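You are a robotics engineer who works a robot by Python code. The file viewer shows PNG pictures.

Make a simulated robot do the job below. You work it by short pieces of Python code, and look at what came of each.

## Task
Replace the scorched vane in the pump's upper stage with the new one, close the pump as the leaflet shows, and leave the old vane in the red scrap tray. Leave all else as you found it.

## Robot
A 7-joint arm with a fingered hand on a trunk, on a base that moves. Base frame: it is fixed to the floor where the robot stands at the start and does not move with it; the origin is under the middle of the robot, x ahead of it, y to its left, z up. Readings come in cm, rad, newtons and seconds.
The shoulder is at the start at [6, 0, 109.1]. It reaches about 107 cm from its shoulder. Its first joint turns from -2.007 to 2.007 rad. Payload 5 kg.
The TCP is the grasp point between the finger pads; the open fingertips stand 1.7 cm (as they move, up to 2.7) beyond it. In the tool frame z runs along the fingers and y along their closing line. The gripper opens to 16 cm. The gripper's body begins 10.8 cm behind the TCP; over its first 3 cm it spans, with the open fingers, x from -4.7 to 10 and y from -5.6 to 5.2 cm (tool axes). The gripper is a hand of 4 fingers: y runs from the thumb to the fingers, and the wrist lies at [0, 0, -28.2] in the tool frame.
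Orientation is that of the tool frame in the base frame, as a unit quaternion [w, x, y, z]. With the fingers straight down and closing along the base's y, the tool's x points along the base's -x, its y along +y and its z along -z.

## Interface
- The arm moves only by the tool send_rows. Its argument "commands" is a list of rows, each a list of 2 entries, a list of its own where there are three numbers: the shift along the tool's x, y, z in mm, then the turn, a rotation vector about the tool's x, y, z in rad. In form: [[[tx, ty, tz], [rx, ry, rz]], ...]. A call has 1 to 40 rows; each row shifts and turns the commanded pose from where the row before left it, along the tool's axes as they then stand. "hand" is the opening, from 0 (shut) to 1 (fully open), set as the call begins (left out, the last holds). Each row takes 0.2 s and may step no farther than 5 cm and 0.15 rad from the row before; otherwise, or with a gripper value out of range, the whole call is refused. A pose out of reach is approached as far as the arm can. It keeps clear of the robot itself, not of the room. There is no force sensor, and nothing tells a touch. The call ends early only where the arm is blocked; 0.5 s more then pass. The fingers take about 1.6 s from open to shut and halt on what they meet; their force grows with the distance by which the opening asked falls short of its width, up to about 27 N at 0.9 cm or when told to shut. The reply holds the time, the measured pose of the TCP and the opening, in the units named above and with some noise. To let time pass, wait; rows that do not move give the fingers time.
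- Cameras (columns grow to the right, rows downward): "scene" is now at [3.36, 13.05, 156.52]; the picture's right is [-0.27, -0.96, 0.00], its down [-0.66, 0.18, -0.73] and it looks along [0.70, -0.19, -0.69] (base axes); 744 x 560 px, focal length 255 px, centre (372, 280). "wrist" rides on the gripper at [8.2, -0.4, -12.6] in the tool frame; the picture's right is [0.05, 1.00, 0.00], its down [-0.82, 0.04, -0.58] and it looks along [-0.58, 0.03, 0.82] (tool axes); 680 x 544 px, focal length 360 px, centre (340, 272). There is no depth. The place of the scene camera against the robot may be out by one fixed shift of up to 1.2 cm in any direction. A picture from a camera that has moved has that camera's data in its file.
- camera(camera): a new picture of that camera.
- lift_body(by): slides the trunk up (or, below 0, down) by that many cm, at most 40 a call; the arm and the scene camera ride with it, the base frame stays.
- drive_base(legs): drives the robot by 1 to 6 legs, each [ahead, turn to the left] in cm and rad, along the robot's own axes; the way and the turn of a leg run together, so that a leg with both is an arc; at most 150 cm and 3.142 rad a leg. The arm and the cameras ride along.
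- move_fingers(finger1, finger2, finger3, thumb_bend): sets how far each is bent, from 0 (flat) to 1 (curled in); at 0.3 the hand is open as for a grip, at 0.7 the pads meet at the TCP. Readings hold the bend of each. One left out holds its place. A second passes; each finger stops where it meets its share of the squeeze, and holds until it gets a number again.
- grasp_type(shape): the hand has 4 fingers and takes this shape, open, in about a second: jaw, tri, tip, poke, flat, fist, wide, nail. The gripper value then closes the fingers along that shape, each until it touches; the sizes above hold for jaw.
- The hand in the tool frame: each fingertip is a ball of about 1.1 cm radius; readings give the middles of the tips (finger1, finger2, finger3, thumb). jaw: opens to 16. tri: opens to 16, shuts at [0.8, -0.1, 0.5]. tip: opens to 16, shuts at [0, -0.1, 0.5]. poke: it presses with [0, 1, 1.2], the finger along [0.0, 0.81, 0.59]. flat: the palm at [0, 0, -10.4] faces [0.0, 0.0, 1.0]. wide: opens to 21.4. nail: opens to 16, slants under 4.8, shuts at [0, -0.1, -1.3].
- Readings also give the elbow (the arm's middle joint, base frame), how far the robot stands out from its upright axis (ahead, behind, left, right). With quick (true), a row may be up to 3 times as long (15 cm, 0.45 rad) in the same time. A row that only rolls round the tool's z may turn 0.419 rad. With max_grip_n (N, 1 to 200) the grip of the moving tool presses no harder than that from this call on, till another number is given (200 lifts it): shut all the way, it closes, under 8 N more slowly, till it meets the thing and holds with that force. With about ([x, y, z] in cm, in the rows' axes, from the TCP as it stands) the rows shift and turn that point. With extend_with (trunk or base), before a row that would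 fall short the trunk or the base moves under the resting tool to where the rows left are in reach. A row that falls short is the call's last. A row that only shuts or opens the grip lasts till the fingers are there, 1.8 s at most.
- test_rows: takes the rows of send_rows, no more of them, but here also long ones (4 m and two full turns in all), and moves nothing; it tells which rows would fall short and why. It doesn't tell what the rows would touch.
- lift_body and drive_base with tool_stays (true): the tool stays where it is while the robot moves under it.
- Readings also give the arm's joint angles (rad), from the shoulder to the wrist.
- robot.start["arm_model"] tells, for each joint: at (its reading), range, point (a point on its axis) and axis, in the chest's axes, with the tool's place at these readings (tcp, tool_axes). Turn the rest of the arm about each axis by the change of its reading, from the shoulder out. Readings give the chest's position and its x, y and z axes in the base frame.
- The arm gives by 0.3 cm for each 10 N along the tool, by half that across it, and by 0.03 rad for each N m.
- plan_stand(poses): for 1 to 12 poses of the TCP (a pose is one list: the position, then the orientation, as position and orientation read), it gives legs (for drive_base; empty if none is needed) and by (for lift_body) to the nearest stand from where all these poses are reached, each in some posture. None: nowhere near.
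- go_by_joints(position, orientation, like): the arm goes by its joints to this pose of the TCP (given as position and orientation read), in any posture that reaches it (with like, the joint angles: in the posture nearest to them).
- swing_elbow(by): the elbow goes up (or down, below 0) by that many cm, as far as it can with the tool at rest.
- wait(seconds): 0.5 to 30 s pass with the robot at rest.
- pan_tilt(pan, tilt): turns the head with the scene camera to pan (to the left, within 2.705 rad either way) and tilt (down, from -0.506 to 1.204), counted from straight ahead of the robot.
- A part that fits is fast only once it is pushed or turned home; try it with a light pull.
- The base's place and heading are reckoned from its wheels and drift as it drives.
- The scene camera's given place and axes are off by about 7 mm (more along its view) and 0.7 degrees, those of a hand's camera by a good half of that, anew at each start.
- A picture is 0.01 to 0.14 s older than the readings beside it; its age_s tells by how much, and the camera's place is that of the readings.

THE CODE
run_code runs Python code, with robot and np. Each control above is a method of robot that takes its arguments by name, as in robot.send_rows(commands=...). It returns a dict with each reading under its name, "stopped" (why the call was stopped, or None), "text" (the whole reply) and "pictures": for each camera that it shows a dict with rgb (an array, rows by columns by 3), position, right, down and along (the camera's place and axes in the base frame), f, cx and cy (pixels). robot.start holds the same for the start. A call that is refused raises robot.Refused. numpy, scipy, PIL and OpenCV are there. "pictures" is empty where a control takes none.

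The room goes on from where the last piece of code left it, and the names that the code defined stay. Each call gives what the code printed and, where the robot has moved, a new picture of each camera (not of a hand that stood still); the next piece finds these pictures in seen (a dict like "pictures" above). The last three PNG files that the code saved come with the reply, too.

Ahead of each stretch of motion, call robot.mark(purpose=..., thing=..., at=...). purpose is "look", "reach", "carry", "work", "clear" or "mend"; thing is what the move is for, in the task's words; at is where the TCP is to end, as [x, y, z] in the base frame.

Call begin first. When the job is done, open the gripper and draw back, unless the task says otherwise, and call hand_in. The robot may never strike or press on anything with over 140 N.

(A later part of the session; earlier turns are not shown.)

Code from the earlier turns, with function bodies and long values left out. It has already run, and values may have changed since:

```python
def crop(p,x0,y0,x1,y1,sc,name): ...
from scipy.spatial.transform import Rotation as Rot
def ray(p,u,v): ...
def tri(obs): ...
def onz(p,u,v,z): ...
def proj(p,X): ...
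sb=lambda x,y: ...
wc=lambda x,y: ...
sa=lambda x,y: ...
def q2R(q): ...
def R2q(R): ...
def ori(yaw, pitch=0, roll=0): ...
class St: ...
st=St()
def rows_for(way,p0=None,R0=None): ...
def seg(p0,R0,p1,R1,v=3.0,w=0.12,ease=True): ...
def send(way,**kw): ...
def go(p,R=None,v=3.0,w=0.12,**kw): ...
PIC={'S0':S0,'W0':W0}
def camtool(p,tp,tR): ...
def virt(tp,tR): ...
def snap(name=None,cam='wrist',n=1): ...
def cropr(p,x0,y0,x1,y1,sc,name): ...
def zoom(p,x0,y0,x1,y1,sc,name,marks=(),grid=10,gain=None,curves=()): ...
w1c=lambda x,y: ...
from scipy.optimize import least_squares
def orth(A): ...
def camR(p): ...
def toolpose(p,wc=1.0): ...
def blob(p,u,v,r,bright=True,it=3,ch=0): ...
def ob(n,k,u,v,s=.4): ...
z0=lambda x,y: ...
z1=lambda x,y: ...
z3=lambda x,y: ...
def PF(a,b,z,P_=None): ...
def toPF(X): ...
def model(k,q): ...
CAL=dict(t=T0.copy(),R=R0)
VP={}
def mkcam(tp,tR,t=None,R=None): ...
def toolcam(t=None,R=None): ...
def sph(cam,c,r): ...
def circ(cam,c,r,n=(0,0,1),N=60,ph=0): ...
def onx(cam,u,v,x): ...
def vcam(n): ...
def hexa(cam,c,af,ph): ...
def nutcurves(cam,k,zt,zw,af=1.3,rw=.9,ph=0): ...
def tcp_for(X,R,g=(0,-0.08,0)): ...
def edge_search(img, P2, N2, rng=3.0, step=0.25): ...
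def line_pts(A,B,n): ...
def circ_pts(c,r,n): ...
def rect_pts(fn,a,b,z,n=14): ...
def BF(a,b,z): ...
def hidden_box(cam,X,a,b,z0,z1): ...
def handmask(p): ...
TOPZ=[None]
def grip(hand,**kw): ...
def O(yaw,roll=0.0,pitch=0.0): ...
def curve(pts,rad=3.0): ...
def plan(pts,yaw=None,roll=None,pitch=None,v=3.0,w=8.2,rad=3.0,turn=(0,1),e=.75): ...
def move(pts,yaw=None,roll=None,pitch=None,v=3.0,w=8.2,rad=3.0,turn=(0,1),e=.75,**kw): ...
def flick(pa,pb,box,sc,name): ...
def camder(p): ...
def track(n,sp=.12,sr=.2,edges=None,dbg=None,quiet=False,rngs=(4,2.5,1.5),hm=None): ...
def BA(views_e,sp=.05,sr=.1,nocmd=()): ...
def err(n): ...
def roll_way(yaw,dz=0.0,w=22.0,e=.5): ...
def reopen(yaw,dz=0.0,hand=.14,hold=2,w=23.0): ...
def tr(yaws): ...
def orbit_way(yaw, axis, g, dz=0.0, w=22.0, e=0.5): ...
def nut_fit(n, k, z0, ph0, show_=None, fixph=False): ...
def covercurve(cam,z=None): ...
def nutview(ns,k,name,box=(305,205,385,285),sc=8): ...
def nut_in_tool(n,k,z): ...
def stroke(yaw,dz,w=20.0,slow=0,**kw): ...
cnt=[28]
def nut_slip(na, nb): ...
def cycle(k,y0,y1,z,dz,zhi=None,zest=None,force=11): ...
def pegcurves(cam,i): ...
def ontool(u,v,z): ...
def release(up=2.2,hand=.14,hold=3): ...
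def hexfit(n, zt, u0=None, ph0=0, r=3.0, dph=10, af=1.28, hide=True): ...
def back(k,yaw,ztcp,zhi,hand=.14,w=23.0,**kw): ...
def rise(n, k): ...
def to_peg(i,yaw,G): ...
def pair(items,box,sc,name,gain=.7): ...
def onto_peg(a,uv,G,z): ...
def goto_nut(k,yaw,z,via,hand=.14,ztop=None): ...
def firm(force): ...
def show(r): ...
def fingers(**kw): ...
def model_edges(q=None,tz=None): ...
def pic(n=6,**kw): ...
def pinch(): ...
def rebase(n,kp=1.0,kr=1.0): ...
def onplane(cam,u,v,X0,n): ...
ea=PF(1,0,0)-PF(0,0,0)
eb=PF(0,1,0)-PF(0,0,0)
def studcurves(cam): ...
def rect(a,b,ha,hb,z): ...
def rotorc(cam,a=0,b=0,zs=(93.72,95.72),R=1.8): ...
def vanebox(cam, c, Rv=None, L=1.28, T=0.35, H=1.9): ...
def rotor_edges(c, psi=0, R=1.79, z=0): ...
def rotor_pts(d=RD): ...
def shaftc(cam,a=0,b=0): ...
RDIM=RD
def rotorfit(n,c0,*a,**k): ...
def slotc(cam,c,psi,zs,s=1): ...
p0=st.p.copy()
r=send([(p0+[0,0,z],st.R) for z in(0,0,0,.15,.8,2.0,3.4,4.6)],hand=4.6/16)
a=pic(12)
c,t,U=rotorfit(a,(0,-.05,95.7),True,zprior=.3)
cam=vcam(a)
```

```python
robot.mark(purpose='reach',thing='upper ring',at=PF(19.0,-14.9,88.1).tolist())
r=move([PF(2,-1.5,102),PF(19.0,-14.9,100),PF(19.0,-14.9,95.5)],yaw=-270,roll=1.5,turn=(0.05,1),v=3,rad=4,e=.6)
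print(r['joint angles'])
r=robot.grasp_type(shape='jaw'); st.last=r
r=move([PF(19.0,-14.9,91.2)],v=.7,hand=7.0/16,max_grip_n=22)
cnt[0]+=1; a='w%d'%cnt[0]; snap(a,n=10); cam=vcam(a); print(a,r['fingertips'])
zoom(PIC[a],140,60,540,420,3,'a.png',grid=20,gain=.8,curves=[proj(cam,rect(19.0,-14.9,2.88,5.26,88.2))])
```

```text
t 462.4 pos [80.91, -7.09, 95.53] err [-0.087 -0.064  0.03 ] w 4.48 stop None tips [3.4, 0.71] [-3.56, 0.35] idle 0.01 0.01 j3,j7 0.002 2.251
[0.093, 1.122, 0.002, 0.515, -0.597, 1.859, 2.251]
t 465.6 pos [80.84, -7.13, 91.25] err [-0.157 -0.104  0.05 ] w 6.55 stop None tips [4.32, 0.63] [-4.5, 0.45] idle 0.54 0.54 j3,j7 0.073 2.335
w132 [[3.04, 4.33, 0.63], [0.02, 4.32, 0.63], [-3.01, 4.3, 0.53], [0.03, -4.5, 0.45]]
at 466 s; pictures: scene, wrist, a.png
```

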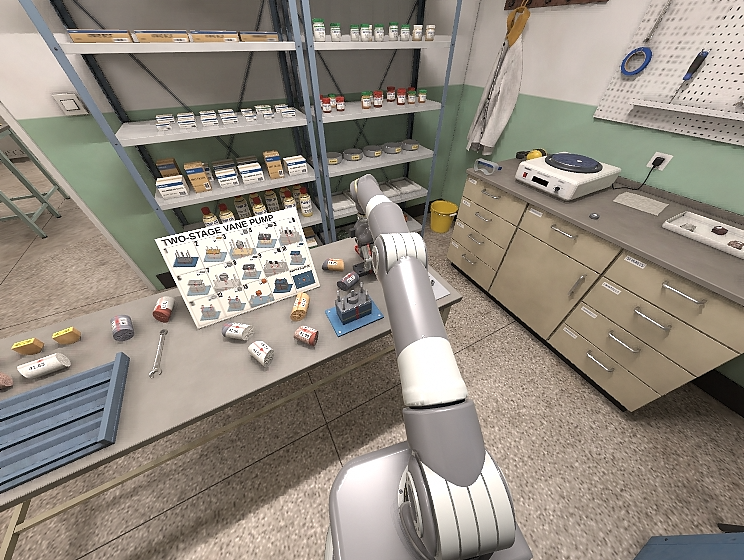

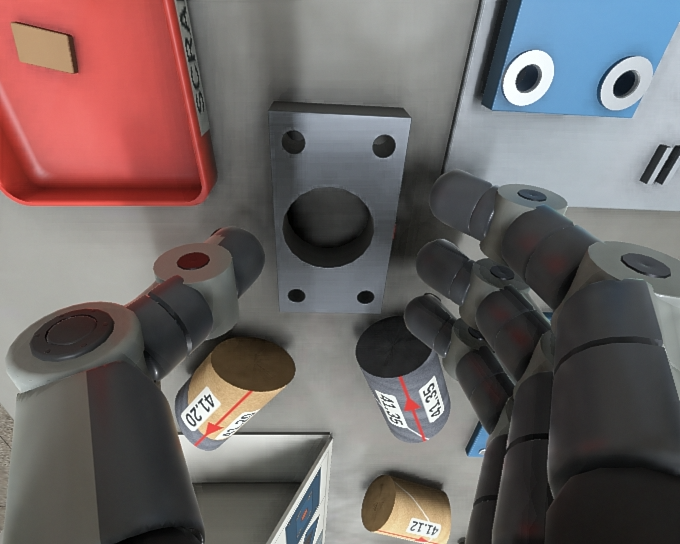

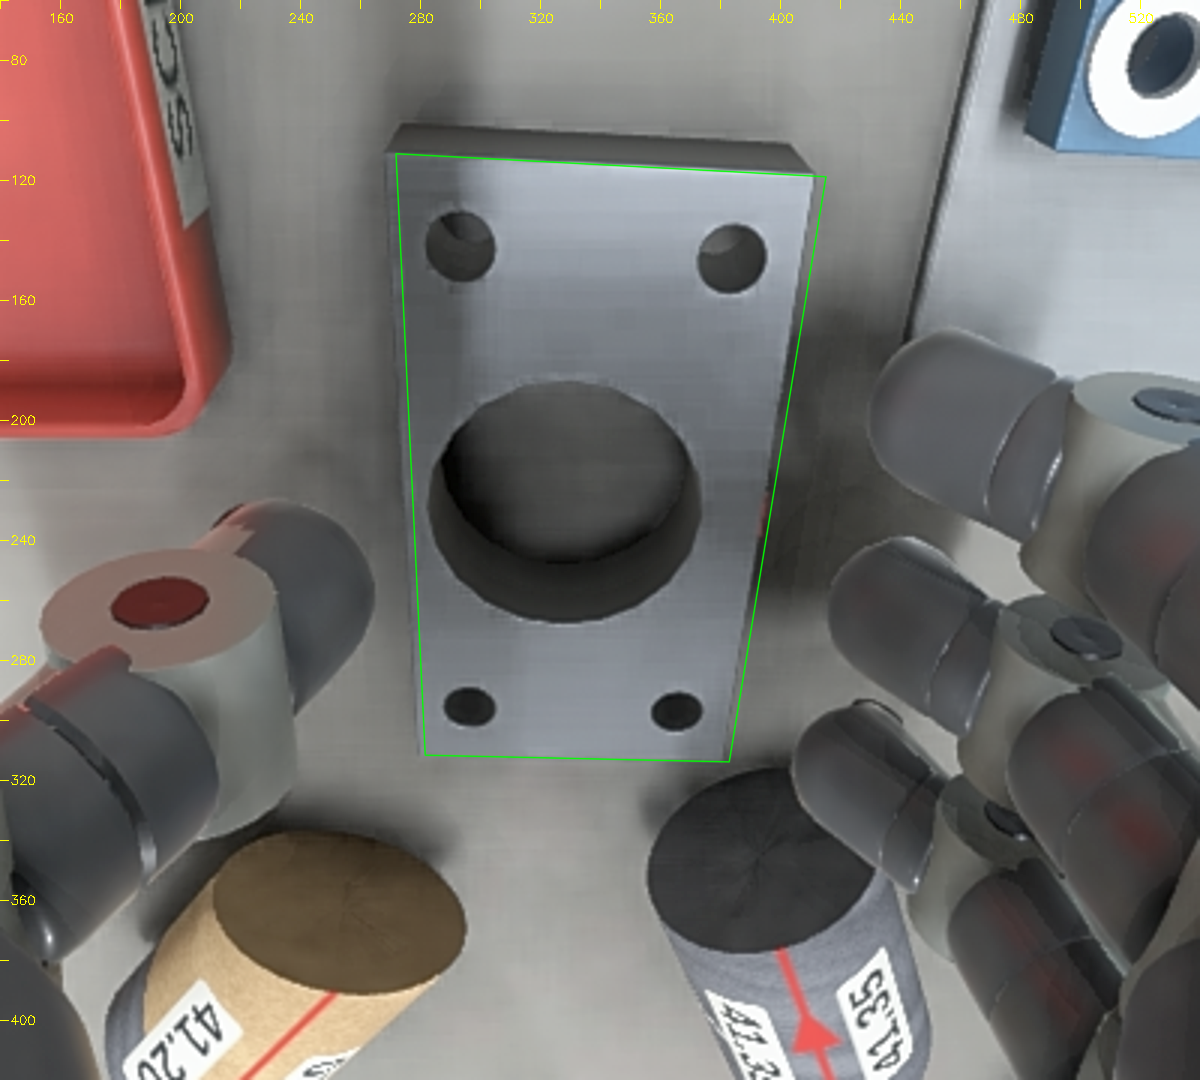

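```python
def plate_pts(ha=2.876,hb=5.259,hr=.545,bore=None,sa=1.887,sb=4.092):
    # plate frame: x along b, y along a (top face z=0)
    X=[];D=[];K=[]
    for s in(-1,1):
        for t in np.linspace(-.85,.85,14): X.append([s*hb,t*ha,0]);D.append([0,1,0]);K.append('end')
        for t in np.r_[np.linspace(-.95,-.8,4),np.linspace(-.7,.7,8),np.linspace(.8,.95,4)]: X.append([t*hb,s*ha,0]);D.append([1,0,0]);K.append('side')
    if hr:
        for i in(-1,1):
            for j in(-1,1):
                for t in np.linspace(0,2*np.pi,16,endpoint=False): X.append([i*sb+hr*np.cos(t),j*sa+hr*np.sin(t),0]);D.append([-np.sin(t),np.cos(t),0]);K.append('hole')
    if bore:
        for t in np.linspace(0,2*np.pi,40,endpoint=False): X.append([bore[1]*np.cos(t),bore[0]+bore[1]*np.sin(t),0]);D.append([-np.sin(t),np.cos(t),0]);K.append('bore')
    return np.array(X,float),np.array(D,float),np.array(K)
def toolfit(n,mod,p0,R0,rngs=(5,2,1.2),sig=(1,1,1,2,2,5),hm=None,gmin=10):
    X,D,K=mod; cam=toolcam(); img=PIC[n]['rgb'].astype(float); x=np.zeros(6)
    pose=lambda x:(np.array(p0)+x[:3],Rot.from_rotvec(np.radians(x[3:]))*R0)
    hm=handmask(PIC[n]) if hm is None else hm
    for rng in rngs:
        p,R=pose(x); W=p+R.apply(X); U=proj(cam,W); T=proj(cam,W+.01*R.apply(D))-U; T/=np.linalg.norm(T,axis=1)[:,None]; N=np.c_[-T[:,1],T[:,0]]
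        off,g=edge_search(img,U,N,rng); ok=(g>gmin)&((K!='side')|(hm[np.clip(U[:,1].astype(int),0,543),np.clip(U[:,0].astype(int),0,679)]==0)); Uo=U+N*off[:,None]
        def f(x):
            p,R=pose(x); return np.r_[((proj(cam,p+R.apply(X))-Uo)*N).sum(1)[ok]/.4,x/np.array(sig)]
        s=least_squares(f,x,loss='cauchy'); x=s.x
    p,R=pose(x); print(n,'in tool',p,'rot',np.degrees(R.as_rotvec()),'n',ok.sum(),'med %.2f'%np.median(np.abs(s.fun[:ok.sum()])*.4))
    return p,R,Uo[ok]
RINGM=plate_pts(bore=(-.29,2.2))
R0=Rot.from_euler('x',1.5,degrees=True)
print((O(-270,1.5).inv()).apply([0,0,-1]))
for n in('w102','w103','w104','w105'): ref=toolfit(n,RINGM,(0,0,-.1),R0)
p,R,U=toolfit('w132',RINGM,(0,-.2,3.0),R0)
zoom(PIC['w132'],250,90,430,330,5,'a.png',marks=U,gain=.8)
```

```text
[-0.    -0.026  1.   ]
w102 in tool [ 0.022 -0.009 -0.084] rot [ 1.934 -0.498 -0.115] n 157 med 0.48
w103 in tool [ 0.019 -0.04  -0.109] rot [ 1.787 -0.414 -0.062] n 146 med 0.51
w104 in tool [ 0.026 -0.046 -0.057] rot [ 1.805 -0.632 -0.028] n 150 med 0.55
w105 in tool [ 0.056 -0.068 -0.074] rot [ 1.158  0.537 -0.428] n 146 med 0.55
w132 in tool [-0.092 -0.328  3.08 ] rot [ 1.699 -0.254 -0.084] n 163 med 0.42
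at 466 s; pictures: a.png
```

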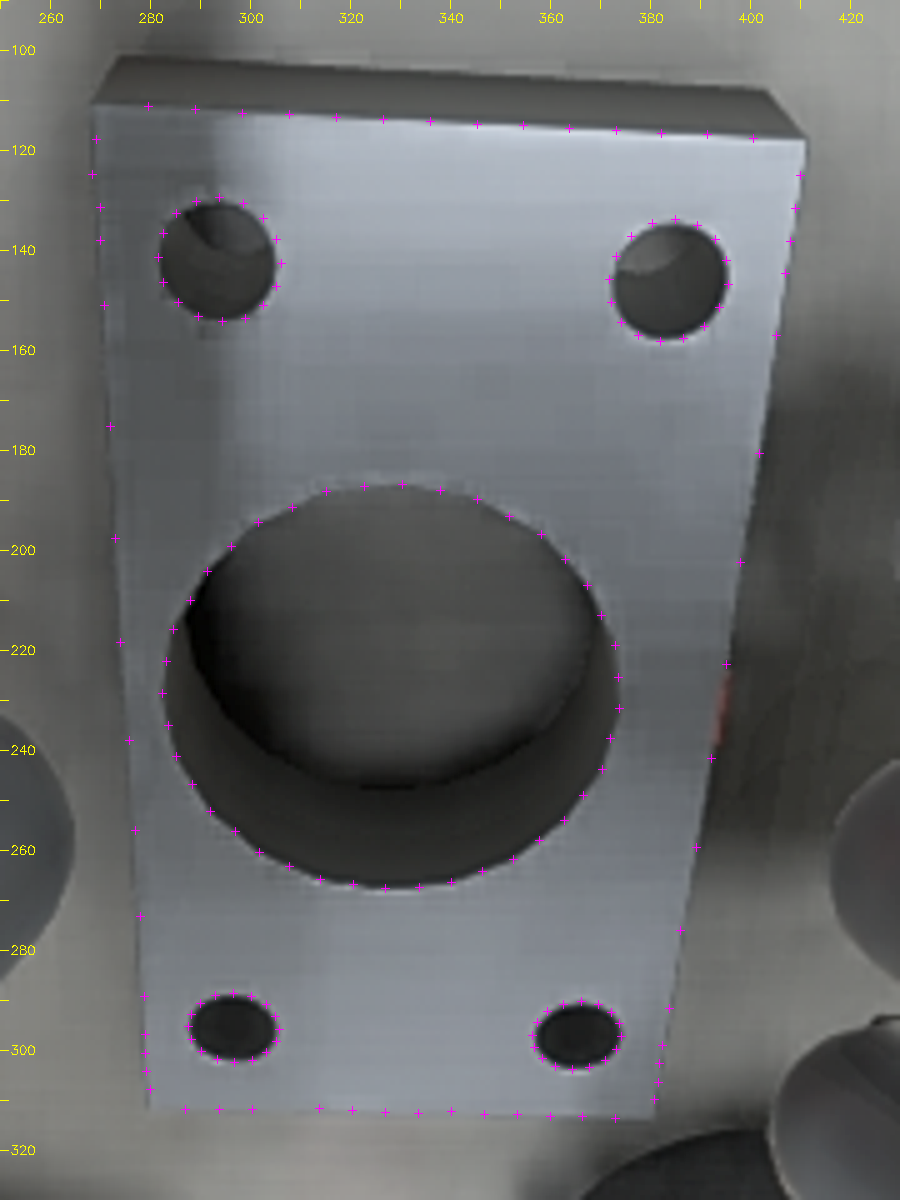

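```python
d=st.R.apply([-.11,-.29,3.16]); print(d)
r=move([st.p+np.r_[d[:2],-1.0],st.p+d],v=.7,rad=.5)
cnt[0]+=1; a='w%d'%cnt[0]; snap(a,n=6); p,R,U=toolfit(a,RINGM,(0,0,-.1),R0)
if abs(p[1])<.2 and abs(p[0])<.25 and abs(p[2]+.1)<.2:
    r=grip(0,max_grip_n=22)
    cnt[0]+=1; a='w%d'%cnt[0]; snap(a,n=8); p,R,U=toolfit(a,RINGM,(0,0,-.1),R0)
zoom(PIC[a],220,100,480,400,3.5,'a.png',marks=U,gain=.8)
```

```text
[ 0.18   0.151 -3.167]
t 467.3 pos [81.14, -6.89, 88.02] err [-0.036 -0.015 -0.013] w 6.94 stop None tips [4.54, 0.53] [-4.85, 0.39] idle 0.53 0.53 j3,j7 0.077 2.368
w133 in tool [ 0.033 -0.018 -0.181] rot [ 1.076  0.173 -0.278] n 159 med 0.47
t 468.8 pos [81.13, -6.89, 88.03] err [-0.046 -0.015 -0.003] w 5.22 stop None tips [3.71, 0.64] [-3.81, 0.44] idle 0.57 0.57 j3,j7 0.075 2.368
w134 in tool [ 0.022 -0.029 -0.143] rot [ 0.92  -0.104 -0.456] n 148 med 0.49
at 469 s; pictures: scene, wrist, a.png
```

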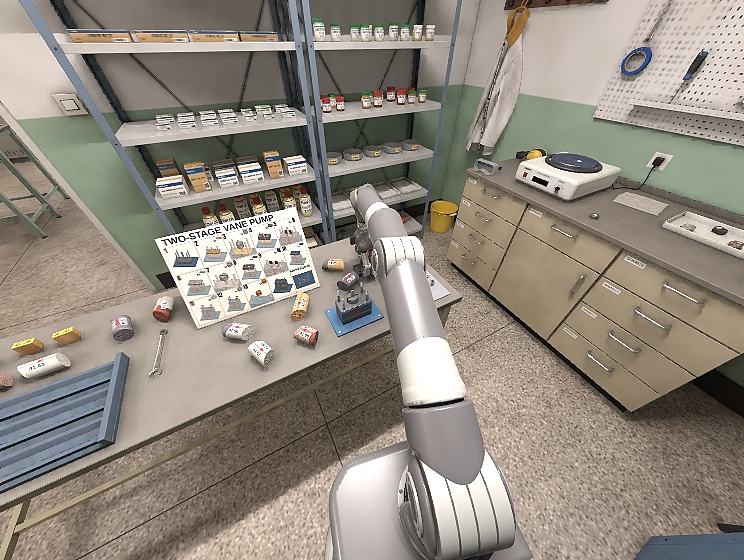

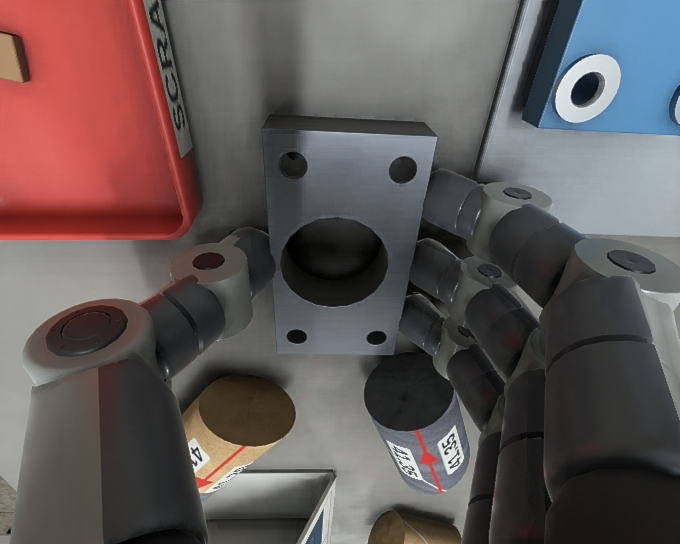

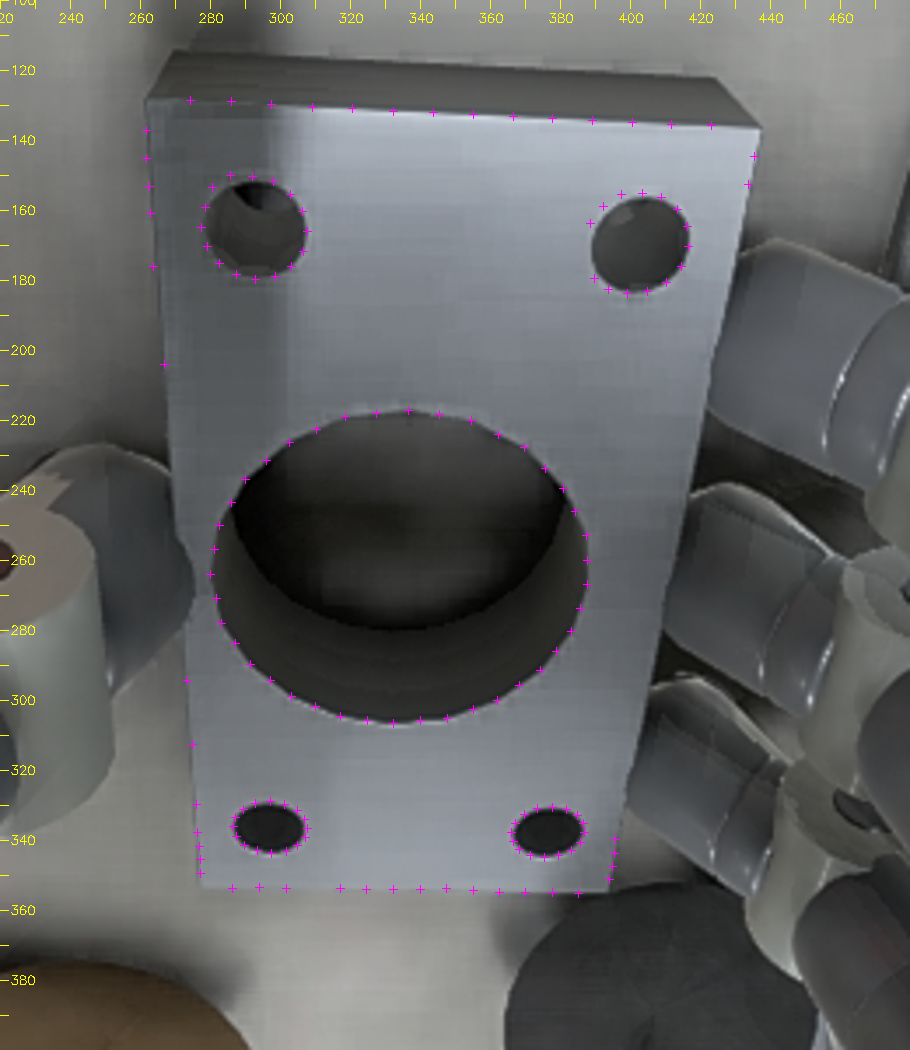

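```python
robot.mark(purpose='carry',thing='upper ring',at=PF(0,0,95.65).tolist())
r=move([st.p+[0,0,13.5],PF(0,0,103.3),PF(0,0,100.65)],v=2.6,rad=3.5,e=.92)
a=pic(12); print(r['joint angles'])
# refine the ring's dimensions over several pictures
def dimfit(names,inits,mk,d0,sig=.1):
    cam=toolcam(); d=np.array(d0,float)
    for it in range(3):
        obs=[]; X,D,K=mk(d)
        for i,n in enumerate(names):
            p,R=inits[i]; W=p+R.apply(X); U=proj(cam,W); T=proj(cam,W+.01*R.apply(D))-U; T/=np.linalg.norm(T,axis=1)[:,None]; N=np.c_[-T[:,1],T[:,0]]
            hm=handmask(PIC[n]); off,g=edge_search(PIC[n]['rgb'].astype(float),U,N,2.0 if it==0 else 1.2)
            obs.append((U+N*off[:,None],N,(g>10)&((K!='side')|(hm[U[:,1].astype(int),U[:,0].astype(int)]==0))))
        nd=len(d)
        def f(x):
            X=mk(d+x[:nd])[0]; out=[(d+x[:nd]-np.array(d0))/np.array(sig)]
            for i,(Uo,N,ok) in enumerate(obs):
                y=x[nd+6*i:nd+6*i+6]; p,R=inits[i]; out.append(((proj(cam,p+y[:3]+(Rot.from_rotvec(np.radians(y[3:]))*R).apply(X))-Uo)*N).sum(1)[ok]/.4)
            return np.concatenate(out)
        s=least_squares(f,np.zeros(nd+6*len(names)),loss='cauchy'); x=s.x; d=d+x[:nd]
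        inits=[(p+x[nd+6*i:nd+6*i+3],Rot.from_rotvec(np.radians(x[nd+6*i+3:nd+6*i+6]))*R) for i,(p,R) in enumerate(inits)]
    print('dims',d,'med',np.median(np.abs(s.fun))*.4)
    for n,(p,R) in zip(names,inits): print('  ',n,p,np.degrees(R.as_rotvec()))
    return d,inits
nm=['w104','w105','w132','w134',a]
ini=[toolfit(n,RINGM,(0,-.2,3.0) if n=='w132' else (0,0,-.1),R0)[:2] for n in nm]
dd,ini=dimfit(nm,ini,lambda d:plate_pts(d[0],d[1],d[2],(d[3],d[4]),d[5],d[6]),[2.876,5.259,.545,-.29,2.2,1.887,4.092],[.1,.1,.1,.1,.1,.005,.005])
RINGM=plate_pts(dd[0],dd[1],dd[2],(dd[3],dd[4]),dd[5],dd[6])
def inworld(n,p,R):
    tp,tR=VP[n]; c=toPF(tp+tR.apply(p)); M=np.c_[ea,eb,[0,0,1]].T@(tR*R).as_matrix()
    print('  ',n,'world centre',c,'normal tilt (a,b) deg',np.degrees(-M[:2,2]),'yaw %.2f'%np.degrees(np.arctan(-M[0,0]/M[1,0]))); return c,M
for n in('w102','w103','w104',a): inworld(n,*toolfit(n,RINGM,(0,0,-.1),R0)[:2])
zoom(PIC[a],220,50,480,400,3.5,'a.png',gain=.8)
```

```text
t 473.5 pos [59.23, 3.44, 100.63] err [-0.056 -0.101 -0.02 ] w 5.18 stop None tips [3.71, 0.64] [-3.81, 0.44] idle 0.57 0.57 j3,j7 0.131 2.672
w135 pts 20 med|e| 0.57 true-cmd [0.86  0.493 0.426] [  6.365  11.555 -28.331] | true-read [0.916 0.594 0.446] | PF [  0.945   0.3   101.076]
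[0.038, 0.37, 0.131, 1.693, -0.421, 1.309, 2.672]
w104 in tool [ 0.026 -0.046 -0.057] rot [ 1.805 -0.632 -0.028] n 150 med 0.55
w105 in tool [ 0.056 -0.068 -0.074] rot [ 1.158  0.537 -0.428] n 146 med 0.55
w132 in tool [-0.092 -0.328  3.08 ] rot [ 1.699 -0.254 -0.084] n 163 med 0.42
w134 in tool [ 0.022 -0.029 -0.143] rot [ 0.92  -0.104 -0.456] n 148 med 0.49
w135 in tool [ 0.035 -0.034 -0.106] rot [ 1.942 -0.417  0.012] n 151 med 0.59
dims [ 2.858  5.262  0.48  -0.3    2.191  1.89   4.091] med 0.1853494322028058
   w104 [ 0.053 -0.039 -0.116] [ 1.726 -0.153 -0.178]
   w105 [ 0.077 -0.059 -0.125] [ 1.447  0.86  -0.366]
   w132 [-0.064 -0.327  2.999] [ 1.605  0.297 -0.159]
   w134 [ 0.052 -0.012 -0.214] [ 1.555  0.426 -0.218]
   w135 [ 0.059 -0.028 -0.163] [ 1.973  0.05  -0.103]
w102 in tool [ 0.045 -0.012 -0.124] rot [ 1.359 -0.002 -0.245] n 155 med 0.21
   w102 world centre [ 0.003 -0.015 95.846] normal tilt (a,b) deg [-0.005  0.048] yaw 0.16
w103 in tool [ 0.047 -0.038 -0.157] rot [ 1.586  0.027 -0.22 ] n 145 med 0.24
   w103 world centre [ 0.001 -0.023 95.832] normal tilt (a,b) deg [-0.138  0.02 ] yaw 0.15
w104 in tool [ 0.053 -0.039 -0.116] rot [ 1.726 -0.151 -0.18 ] n 150 med 0.18
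   w104 world centre [ 0.074 -0.064 98.313] normal tilt (a,b) deg [-0.298 -0.118] yaw 0.02
w135 in tool [ 0.06  -0.028 -0.163] rot [ 1.968  0.05  -0.104] n 151 med 0.22
   w135 world centre [  0.965   0.204 101.221] normal tilt (a,b) deg [  7.001 -10.376] yaw -28.99
at 474 s; pictures: scene, wrist, a.png
```

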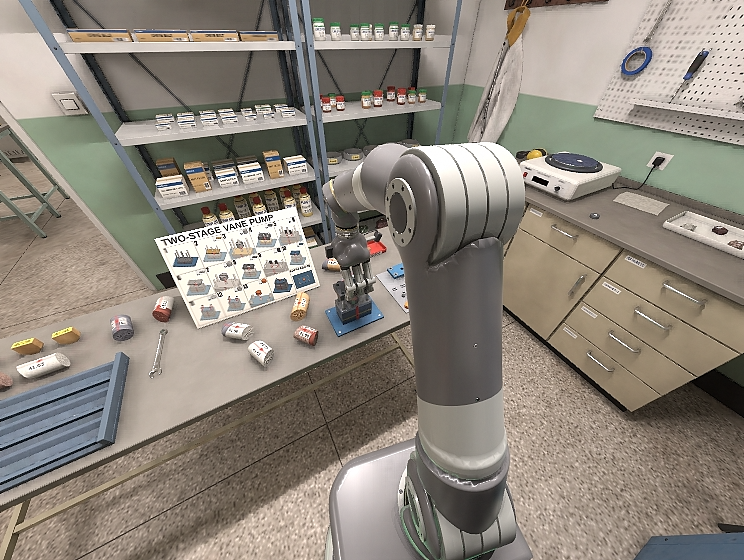

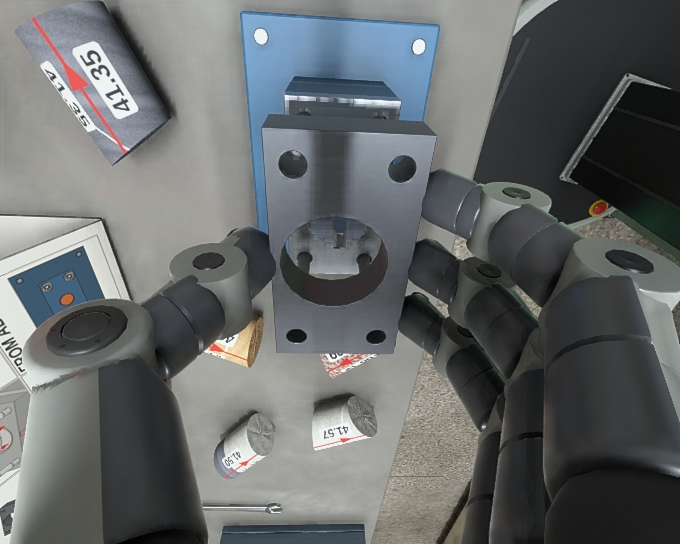

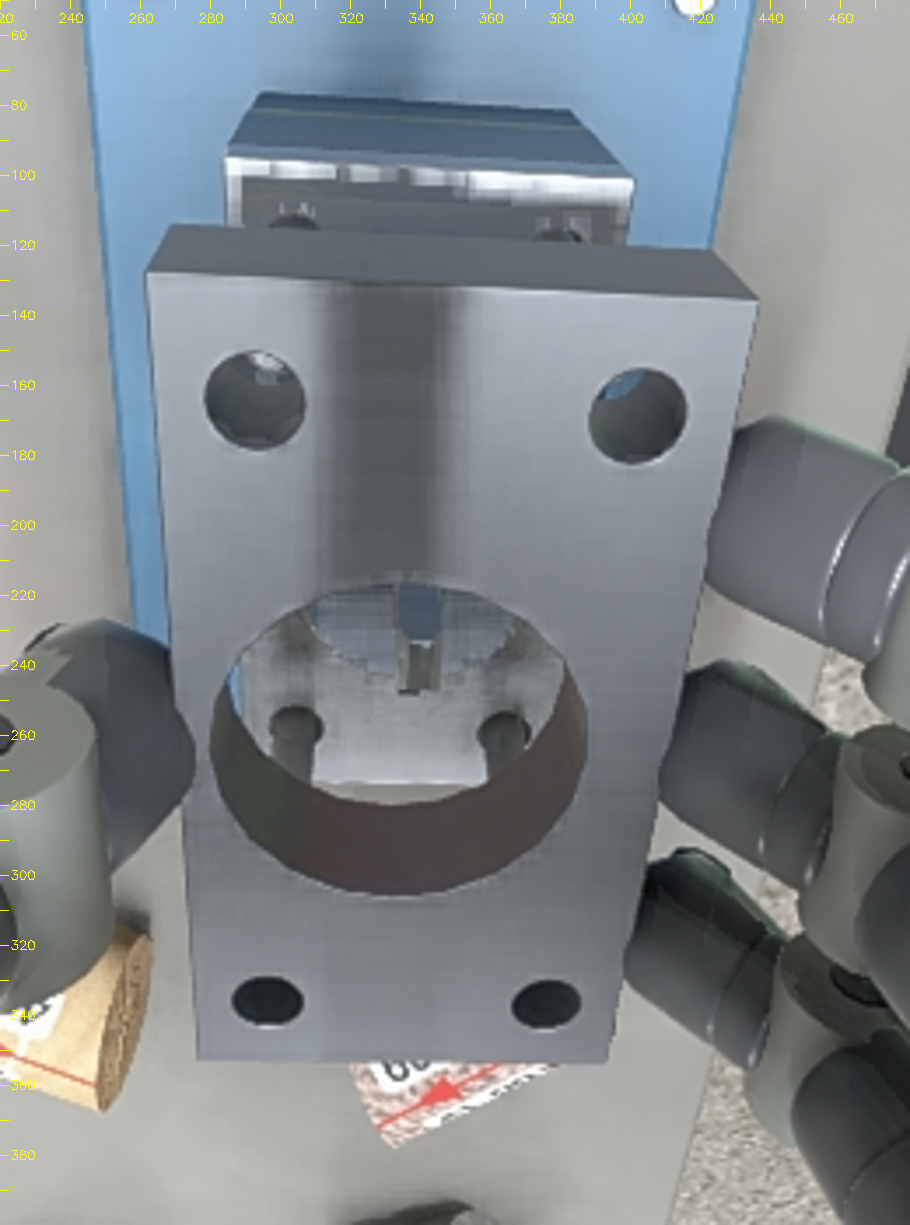

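```python
RPL=R0
Rs=Rot.concatenate([PIC[n]['tR'].inv()*camR(PIC[n]) for n in PIC if n.startswith('w') and 'tR' in PIC[n]])
R0=Rs.mean(); print(R0.as_matrix().T, np.degrees((Rs*R0.inv()).magnitude()).mean(), np.degrees((CAL['R']*R0.inv()).as_rotvec()))
import types,builtins
def gnames(co):
    s=set(co.co_names)
    for c in co.co_consts:
        if isinstance(c,types.CodeType): s|=gnames(c)
    return s
G=globals(); used={}
for k,f in list(G.items()):
    if isinstance(f,types.FunctionType) and f.__globals__ is G:
        for nme in gnames(f.__code__):
            if nme in G and not callable(G[nme]) and not isinstance(G[nme],types.ModuleType): used.setdefault(nme,[]).append(k)
print({k:v[:4] for k,v in used.items()})
track('w104',sp=.07,sr=.13); track('w135',sp=.07,sr=.13)
for n in('w104','w135'): inworld(n,*toolfit(n,RINGM,(0,0,-.1),RPL)[:2])
```

```text
[[ 0.051  0.999  0.   ]
 [-0.815  0.042 -0.578]
 [-0.577  0.03   0.816]] 0.12197118236442214 [-0.154  0.38  -0.263]
{'T': ['proj', 'camR', 'BA', '_rotorfit'], 'S0': ['sb', 'sa'], 'W0': ['wc'], 'RD': ['ori', '_rotorfit'], 'p': ['rows_for', 'show', 'send', 'go'], 'st': ['rows_for', 'show', 'send', 'go'], 'R': ['rows_for', 'send', 'go', 'snap'], 'robot': ['send', 'snap', 'tr', 'fingers'], 'PIC': ['snap', 'BA', 'vcam', 'f'], 'CA': ['virt'], 'CT': ['virt'], 'W1': ['w1c'], 'R0': ['toolpose', 'BA', 'camder'], 'T0': ['toolpose', 'BA', 'camder'], 'OBS': ['ob', 'BA'], 'PAR': ['PF', 'toPF', 'BA', 'hexa'], 'SG': ['model', 'nutcurves'], 'CAL': ['mkcam', 'BA'], 'x': ['BA', 'track', 'hexfit', '_rotorfit'], 'VP': ['BA', 'vcam', 'track', 'err'], 'EOBS': ['BA', 'track'], 'PTS': ['BA'], 'cz': ['f', 'nut_fit', 'covercurve', 'nutview'], 'NUT': ['f', 'nut_fit', 'nutview', 'nut_in_tool'], 'TOPZ': ['track'], 'YAW': ['O'], 'roll': ['plan', 'move',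 'roll_way'], 'yaw': ['plan', 'move', 'roll_way', 'reopen'], 'AX': ['back', 'goto_nut'], 'cnt': ['pic'], 'PEG': ['pegcurves', 'to_peg'], 'Bz': ['pegcurves', 'to_peg', 'onto_peg'], 'PG': ['pegcurves', 'to_peg', 'onto_peg'], 'eb': ['vanebox', 'rotor_edges', '_rotorfit', 'slotc'], 'ea': ['vanebox', 'rotor_edges', '_rotorfit', 'slotc'], 'RDIM': ['rotorfit', 'slotc']}
w104 pts 49 med|e| 0.28 true-cmd [0.03  0.002 0.015] [-0.046 -0.095 -0.1  ] | true-read [ 0.056 -0.177  0.035] | PF [ 0.03  -0.005 98.195]
w135 pts 55 med|e| 0.34 true-cmd [ 0.027 -0.12   0.055] [ 0.064  0.146 -0.041] | true-read [ 0.083 -0.018  0.075] | PF [  0.001  -0.123 100.705]
w104 in tool [ 0.053 -0.039 -0.116] rot [ 1.726 -0.151 -0.18 ] n 150 med 0.18
   w104 world centre [ 0.071 -0.058 98.31 ] normal tilt (a,b) deg [-0.309 -0.088] yaw 0.03
w135 in tool [ 0.06  -0.028 -0.163] rot [ 1.968  0.05  -0.104] n 151 med 0.22
   w135 world centre [  0.034  -0.182 100.867] normal tilt (a,b) deg [-0.339 -0.045] yaw 0.01
at 474 s; pictures: none, as the robot has not moved
```

```python
r=move([st.p-.03*ea+.18*eb+[0,0,-.4]],v=.2)
a=pic(12); c,M=inworld(a,*toolfit(a,RINGM,(0,0,-.1),RPL)[:2])
if abs(c[0])<.1 and abs(c[1])<.1:
    r=move([st.p-c[0]*ea-c[1]*eb+[0,0,-.2],st.p-c[0]*ea-c[1]*eb+[0,0,-2.05]],v=.3,rad=.1)
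    a=pic(12); c,M=inworld(a,*toolfit(a,RINGM,(0,0,-.1),RPL)[:2])
zoom(PIC[a],220,90,480,380,4,'a.png',gain=.7)
```

```text
t 474.4 pos [59.29, 3.74, 100.25] err [0.071 0.029 0.   ] w 5.18 stop None tips [3.71, 0.64] [-3.81, 0.44] idle 0.57 0.57 j3,j7 0.131 2.679
w136 pts 54 med|e| 0.28 true-cmd [ 0.064 -0.044  0.074] [0.061 0.067 0.013] | true-read [-0.007 -0.073  0.074] | PF [  0.024   0.124 100.324]
w136 in tool [ 0.06  -0.029 -0.166] rot [ 2.01   0.114 -0.088] n 151 med 0.21
   w136 world centre [  0.058   0.063 100.489] normal tilt (a,b) deg [-0.458  0.039] yaw 0.05
t 476.9 pos [59.26, 3.6, 98.1] err [ 0.084 -0.037 -0.1  ] w 5.2 stop None tips [3.71, 0.64] [-3.81, 0.44] idle 0.57 0.57 j3,j7 0.127 2.7
w137 pts 49 med|e| 0.38 true-cmd [ 0.076 -0.041  0.011] [ 0.039  0.087 -0.027] | true-read [-0.008 -0.004  0.111] | PF [-0.021  0.061 98.211]
w137 in tool [ 0.065 -0.029 -0.167] rot [ 1.956  0.203 -0.105] n 151 med 0.21
   w137 world centre [ 0.012 -0.004 98.377] normal tilt (a,b) deg [-0.379  0.146] yaw 0.03
at 477 s; pictures: scene, wrist, a.png
```

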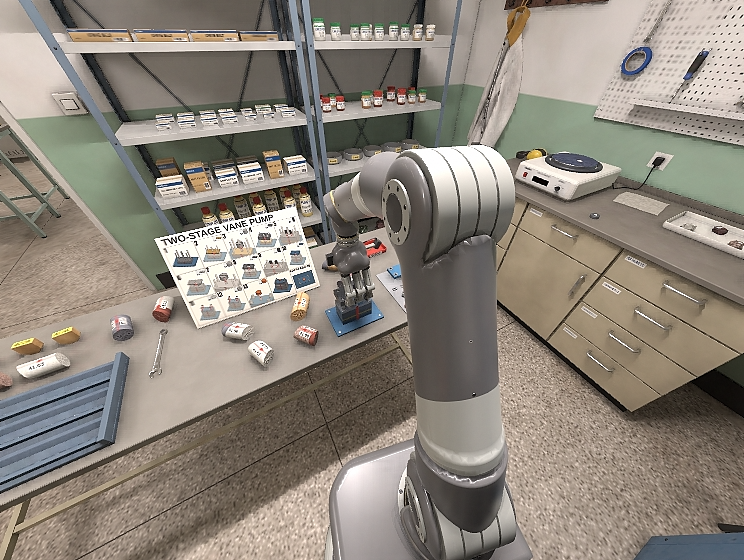

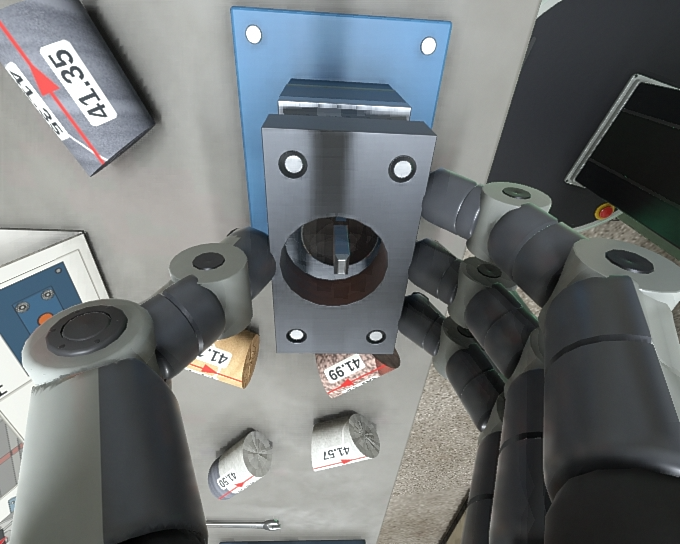

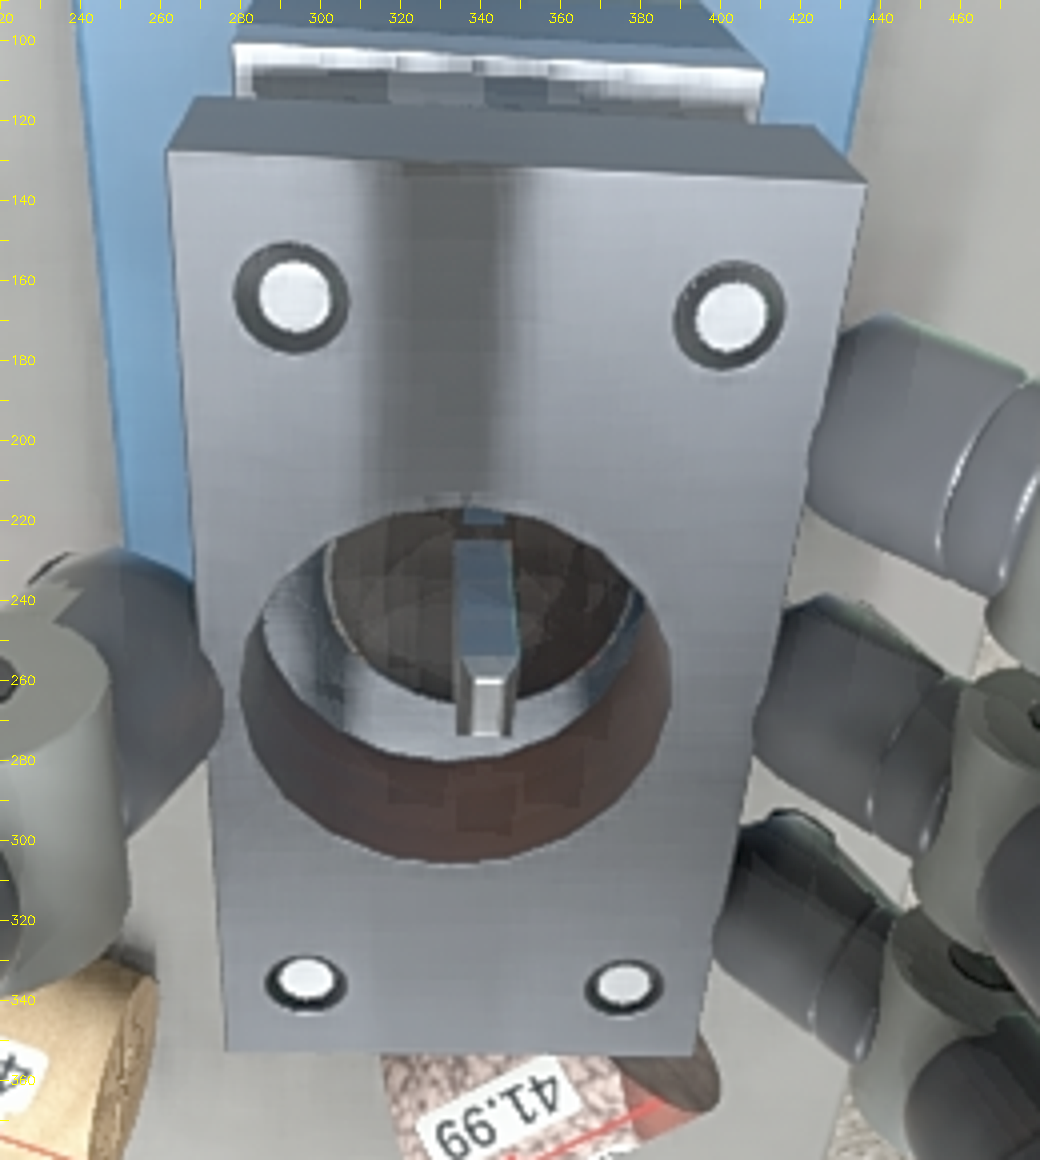

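```python
r=move([st.p-.025*ea-.02*eb+[0,0,-1.2]],v=.25)
a=pic(10); p_,R_,_=toolfit(a,RINGM,(0,0,-.1),RPL); c,M=inworld(a,p_,R_)
if p_[2]>-.25 and c[2]<97.3:
    r=move([st.p+[0,0,95.83-c[2]]],v=.35)
    a=pic(10); p_,R_,_=toolfit(a,RINGM,(0,0,-.1),RPL); c,M=inworld(a,p_,R_)
zoom(PIC[a],220,90,480,380,4,'a.png',gain=.7)
flick(PIC['w103'],PIC[a],(220,90,480,380),4,'b.png')
```

```text
t 478.7 pos [59.04, 3.76, 96.9] err [-0.116  0.148 -0.1  ] w 5.2 stop None tips [3.71, 0.64] [-3.92, 0.36] idle 0.57 0.57 j3,j7 0.124 2.712
w138 pts 49 med|e| 0.46 true-cmd [-0.004 -0.037  0.032] [0.042 0.078 0.012] | true-read [ 0.112 -0.185  0.132] | PF [-0.124  0.061 97.032]
w138 in tool [ 0.063 -0.036 -0.16 ] rot [ 1.877 -0.021  0.062] n 142 med 0.27
   w138 world centre [-0.084 -0.003 97.191] normal tilt (a,b) deg [-0.31  -0.077] yaw -0.10
t 480.0 pos [59.13, 3.69, 95.77] err [-0.026  0.078  0.131] w 5.2 stop None tips [3.71, 0.64] [-3.79, 0.38] idle 0.57 0.57 j3,j7 0.12 2.724
w139 pts 48 med|e| 0.41 true-cmd [ 0.025 -0.033  0.133] [0.066 0.087 0.033] | true-read [ 0.051 -0.111  0.002] | PF [-0.095  0.059 95.772]
w139 in tool [ 0.058 -0.03  -0.154] rot [ 2.058  0.052 -0.039] n 143 med 0.20
   w139 world centre [-0.061  0.    95.925] normal tilt (a,b) deg [-0.487 -0.032] yaw 0.02
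at 480 s; pictures: scene, wrist, a.png, b.png
```

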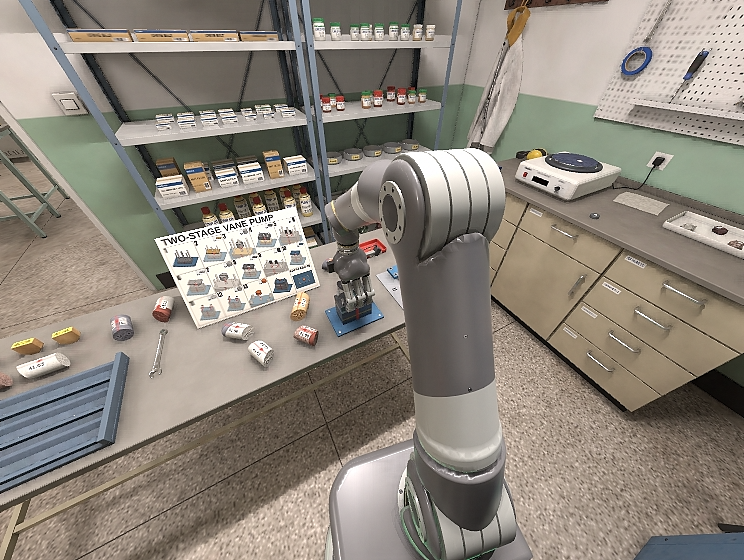

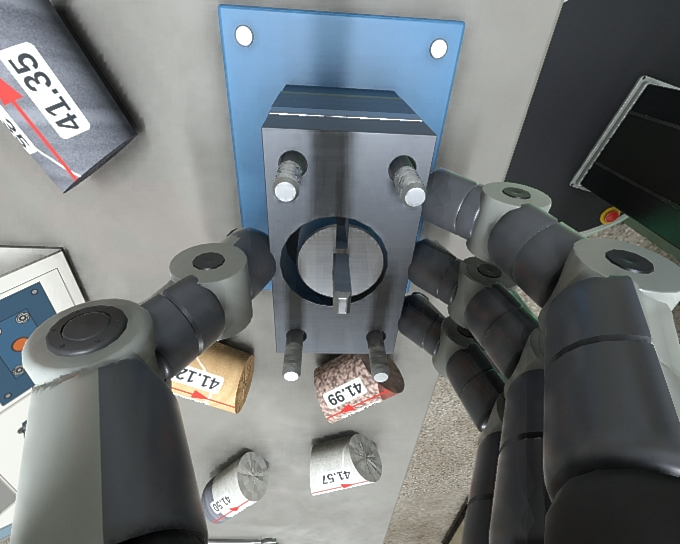

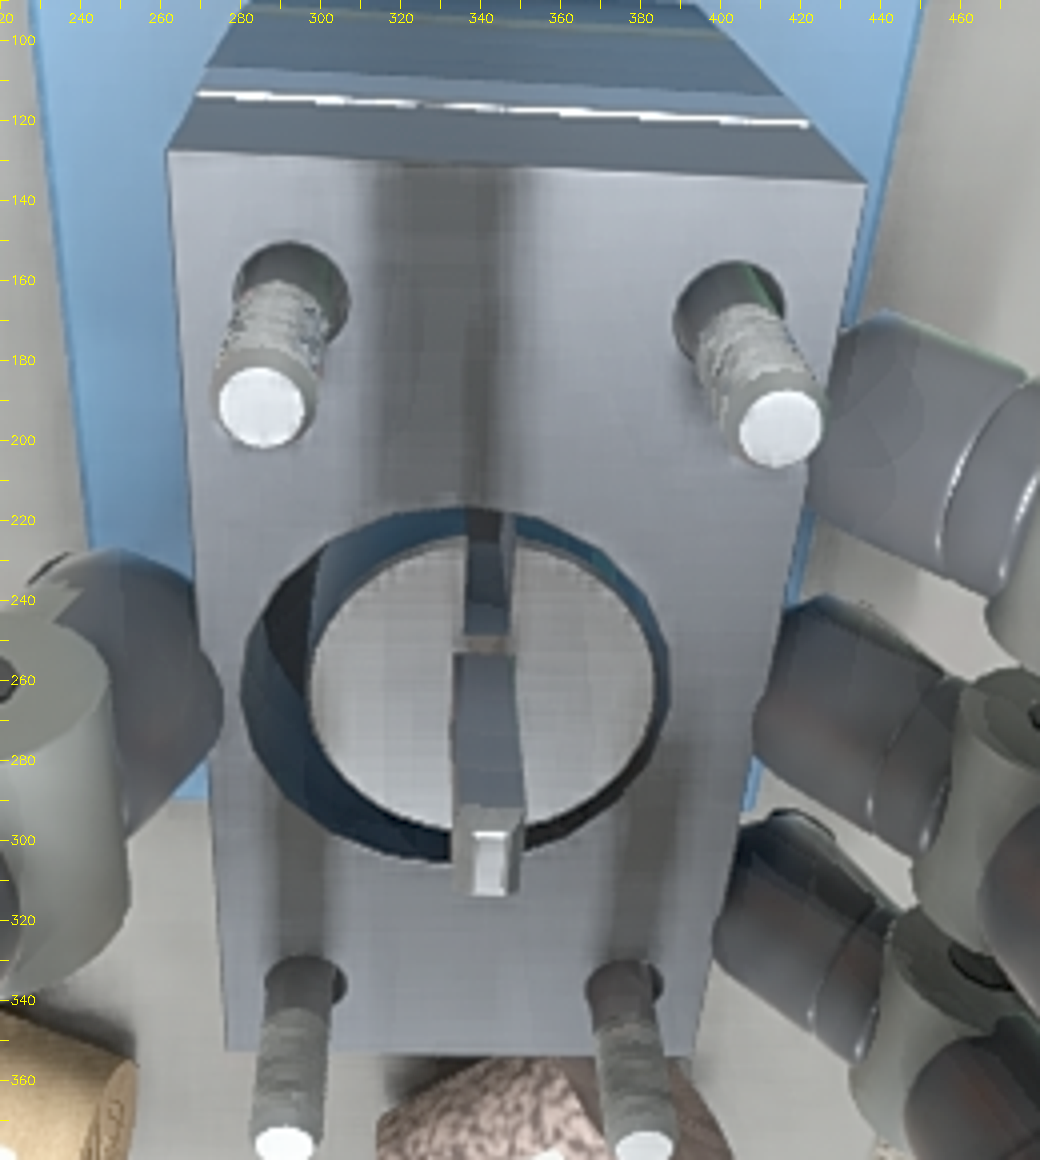

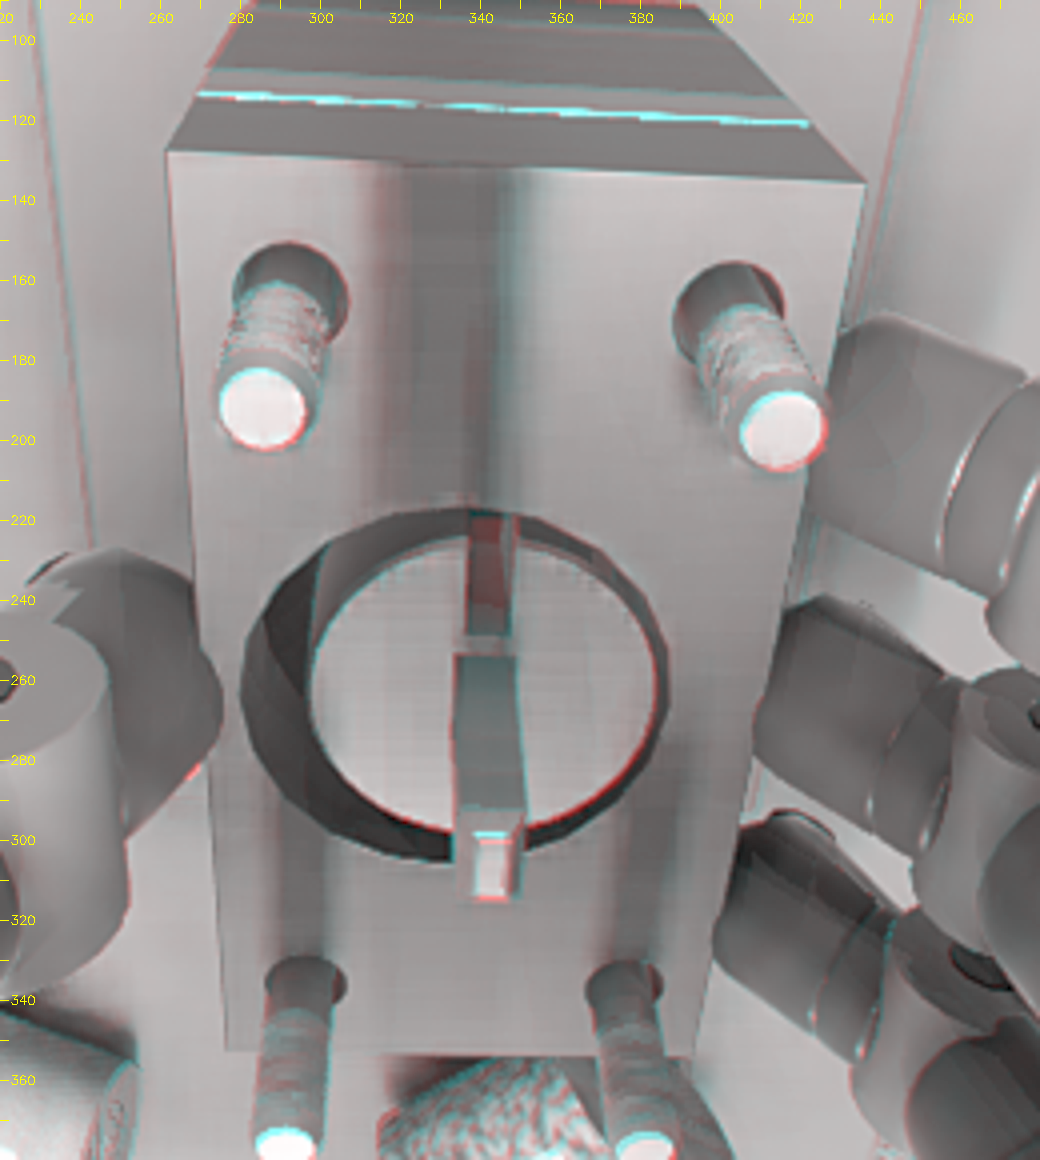

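```python
r=move([st.p+.04*ea-.035*eb+[0,0,-.16]],v=.08)
robot.mark(purpose='clear',thing='upper ring',at=(st.p+[0,0,5]).tolist())
p0=st.p.copy()
r=send([(p0+[0,0,z],st.R) for z in(0,0,0,.2,.9,2.1,3.5,4.8)],hand=7.1/16)
TOPZ[0]=95.8
a=pic(16); cam=vcam(a); c,M=inworld(a,*toolfit(a,RINGM,(0,-.12,4.6),RPL)[:2]); rotorfit(a,(0,.05,95.7),False,zprior=.01)
zoom(PIC[a],280,150,400,270,9,'a.png',gain=.7)
```

```text
t 480.7 pos [59.22, 3.66, 95.57] err [0.018 0.074 0.091] w 5.2 stop None tips [3.71, 0.64] [-3.79, 0.38] idle 0.57 0.57 j3,j7 0.12 2.724
t 483.6 pos [59.12, 3.53, 100.4] err [-0.082 -0.056  0.121] w 7.04 stop None tips [4.59, 0.63] [-4.79, 0.34] idle 0.52 0.52 j3,j7 0.112 2.672
w140 pts 78 med|e| 0.25 true-cmd [-0.104 -0.075  0.19 ] [ 0.04  -0.062  0.048] | true-read [-0.022 -0.018  0.069] | PF [ -0.19    0.011 100.469]
w140 in tool [ 0.096 -0.253  4.6  ] rot [ 1.559  0.239 -0.091] n 160 med 0.18
   w140 world centre [-0.052 -0.084 95.864] normal tilt (a,b) deg [-0.128  0.212] yaw 0.09
w140 centre [-0.05   0.064 95.697] tilt [-0.004 -0.014] yaw 1.22 n 84 med 0.16
at 484 s; pictures: scene, wrist, a.png
```

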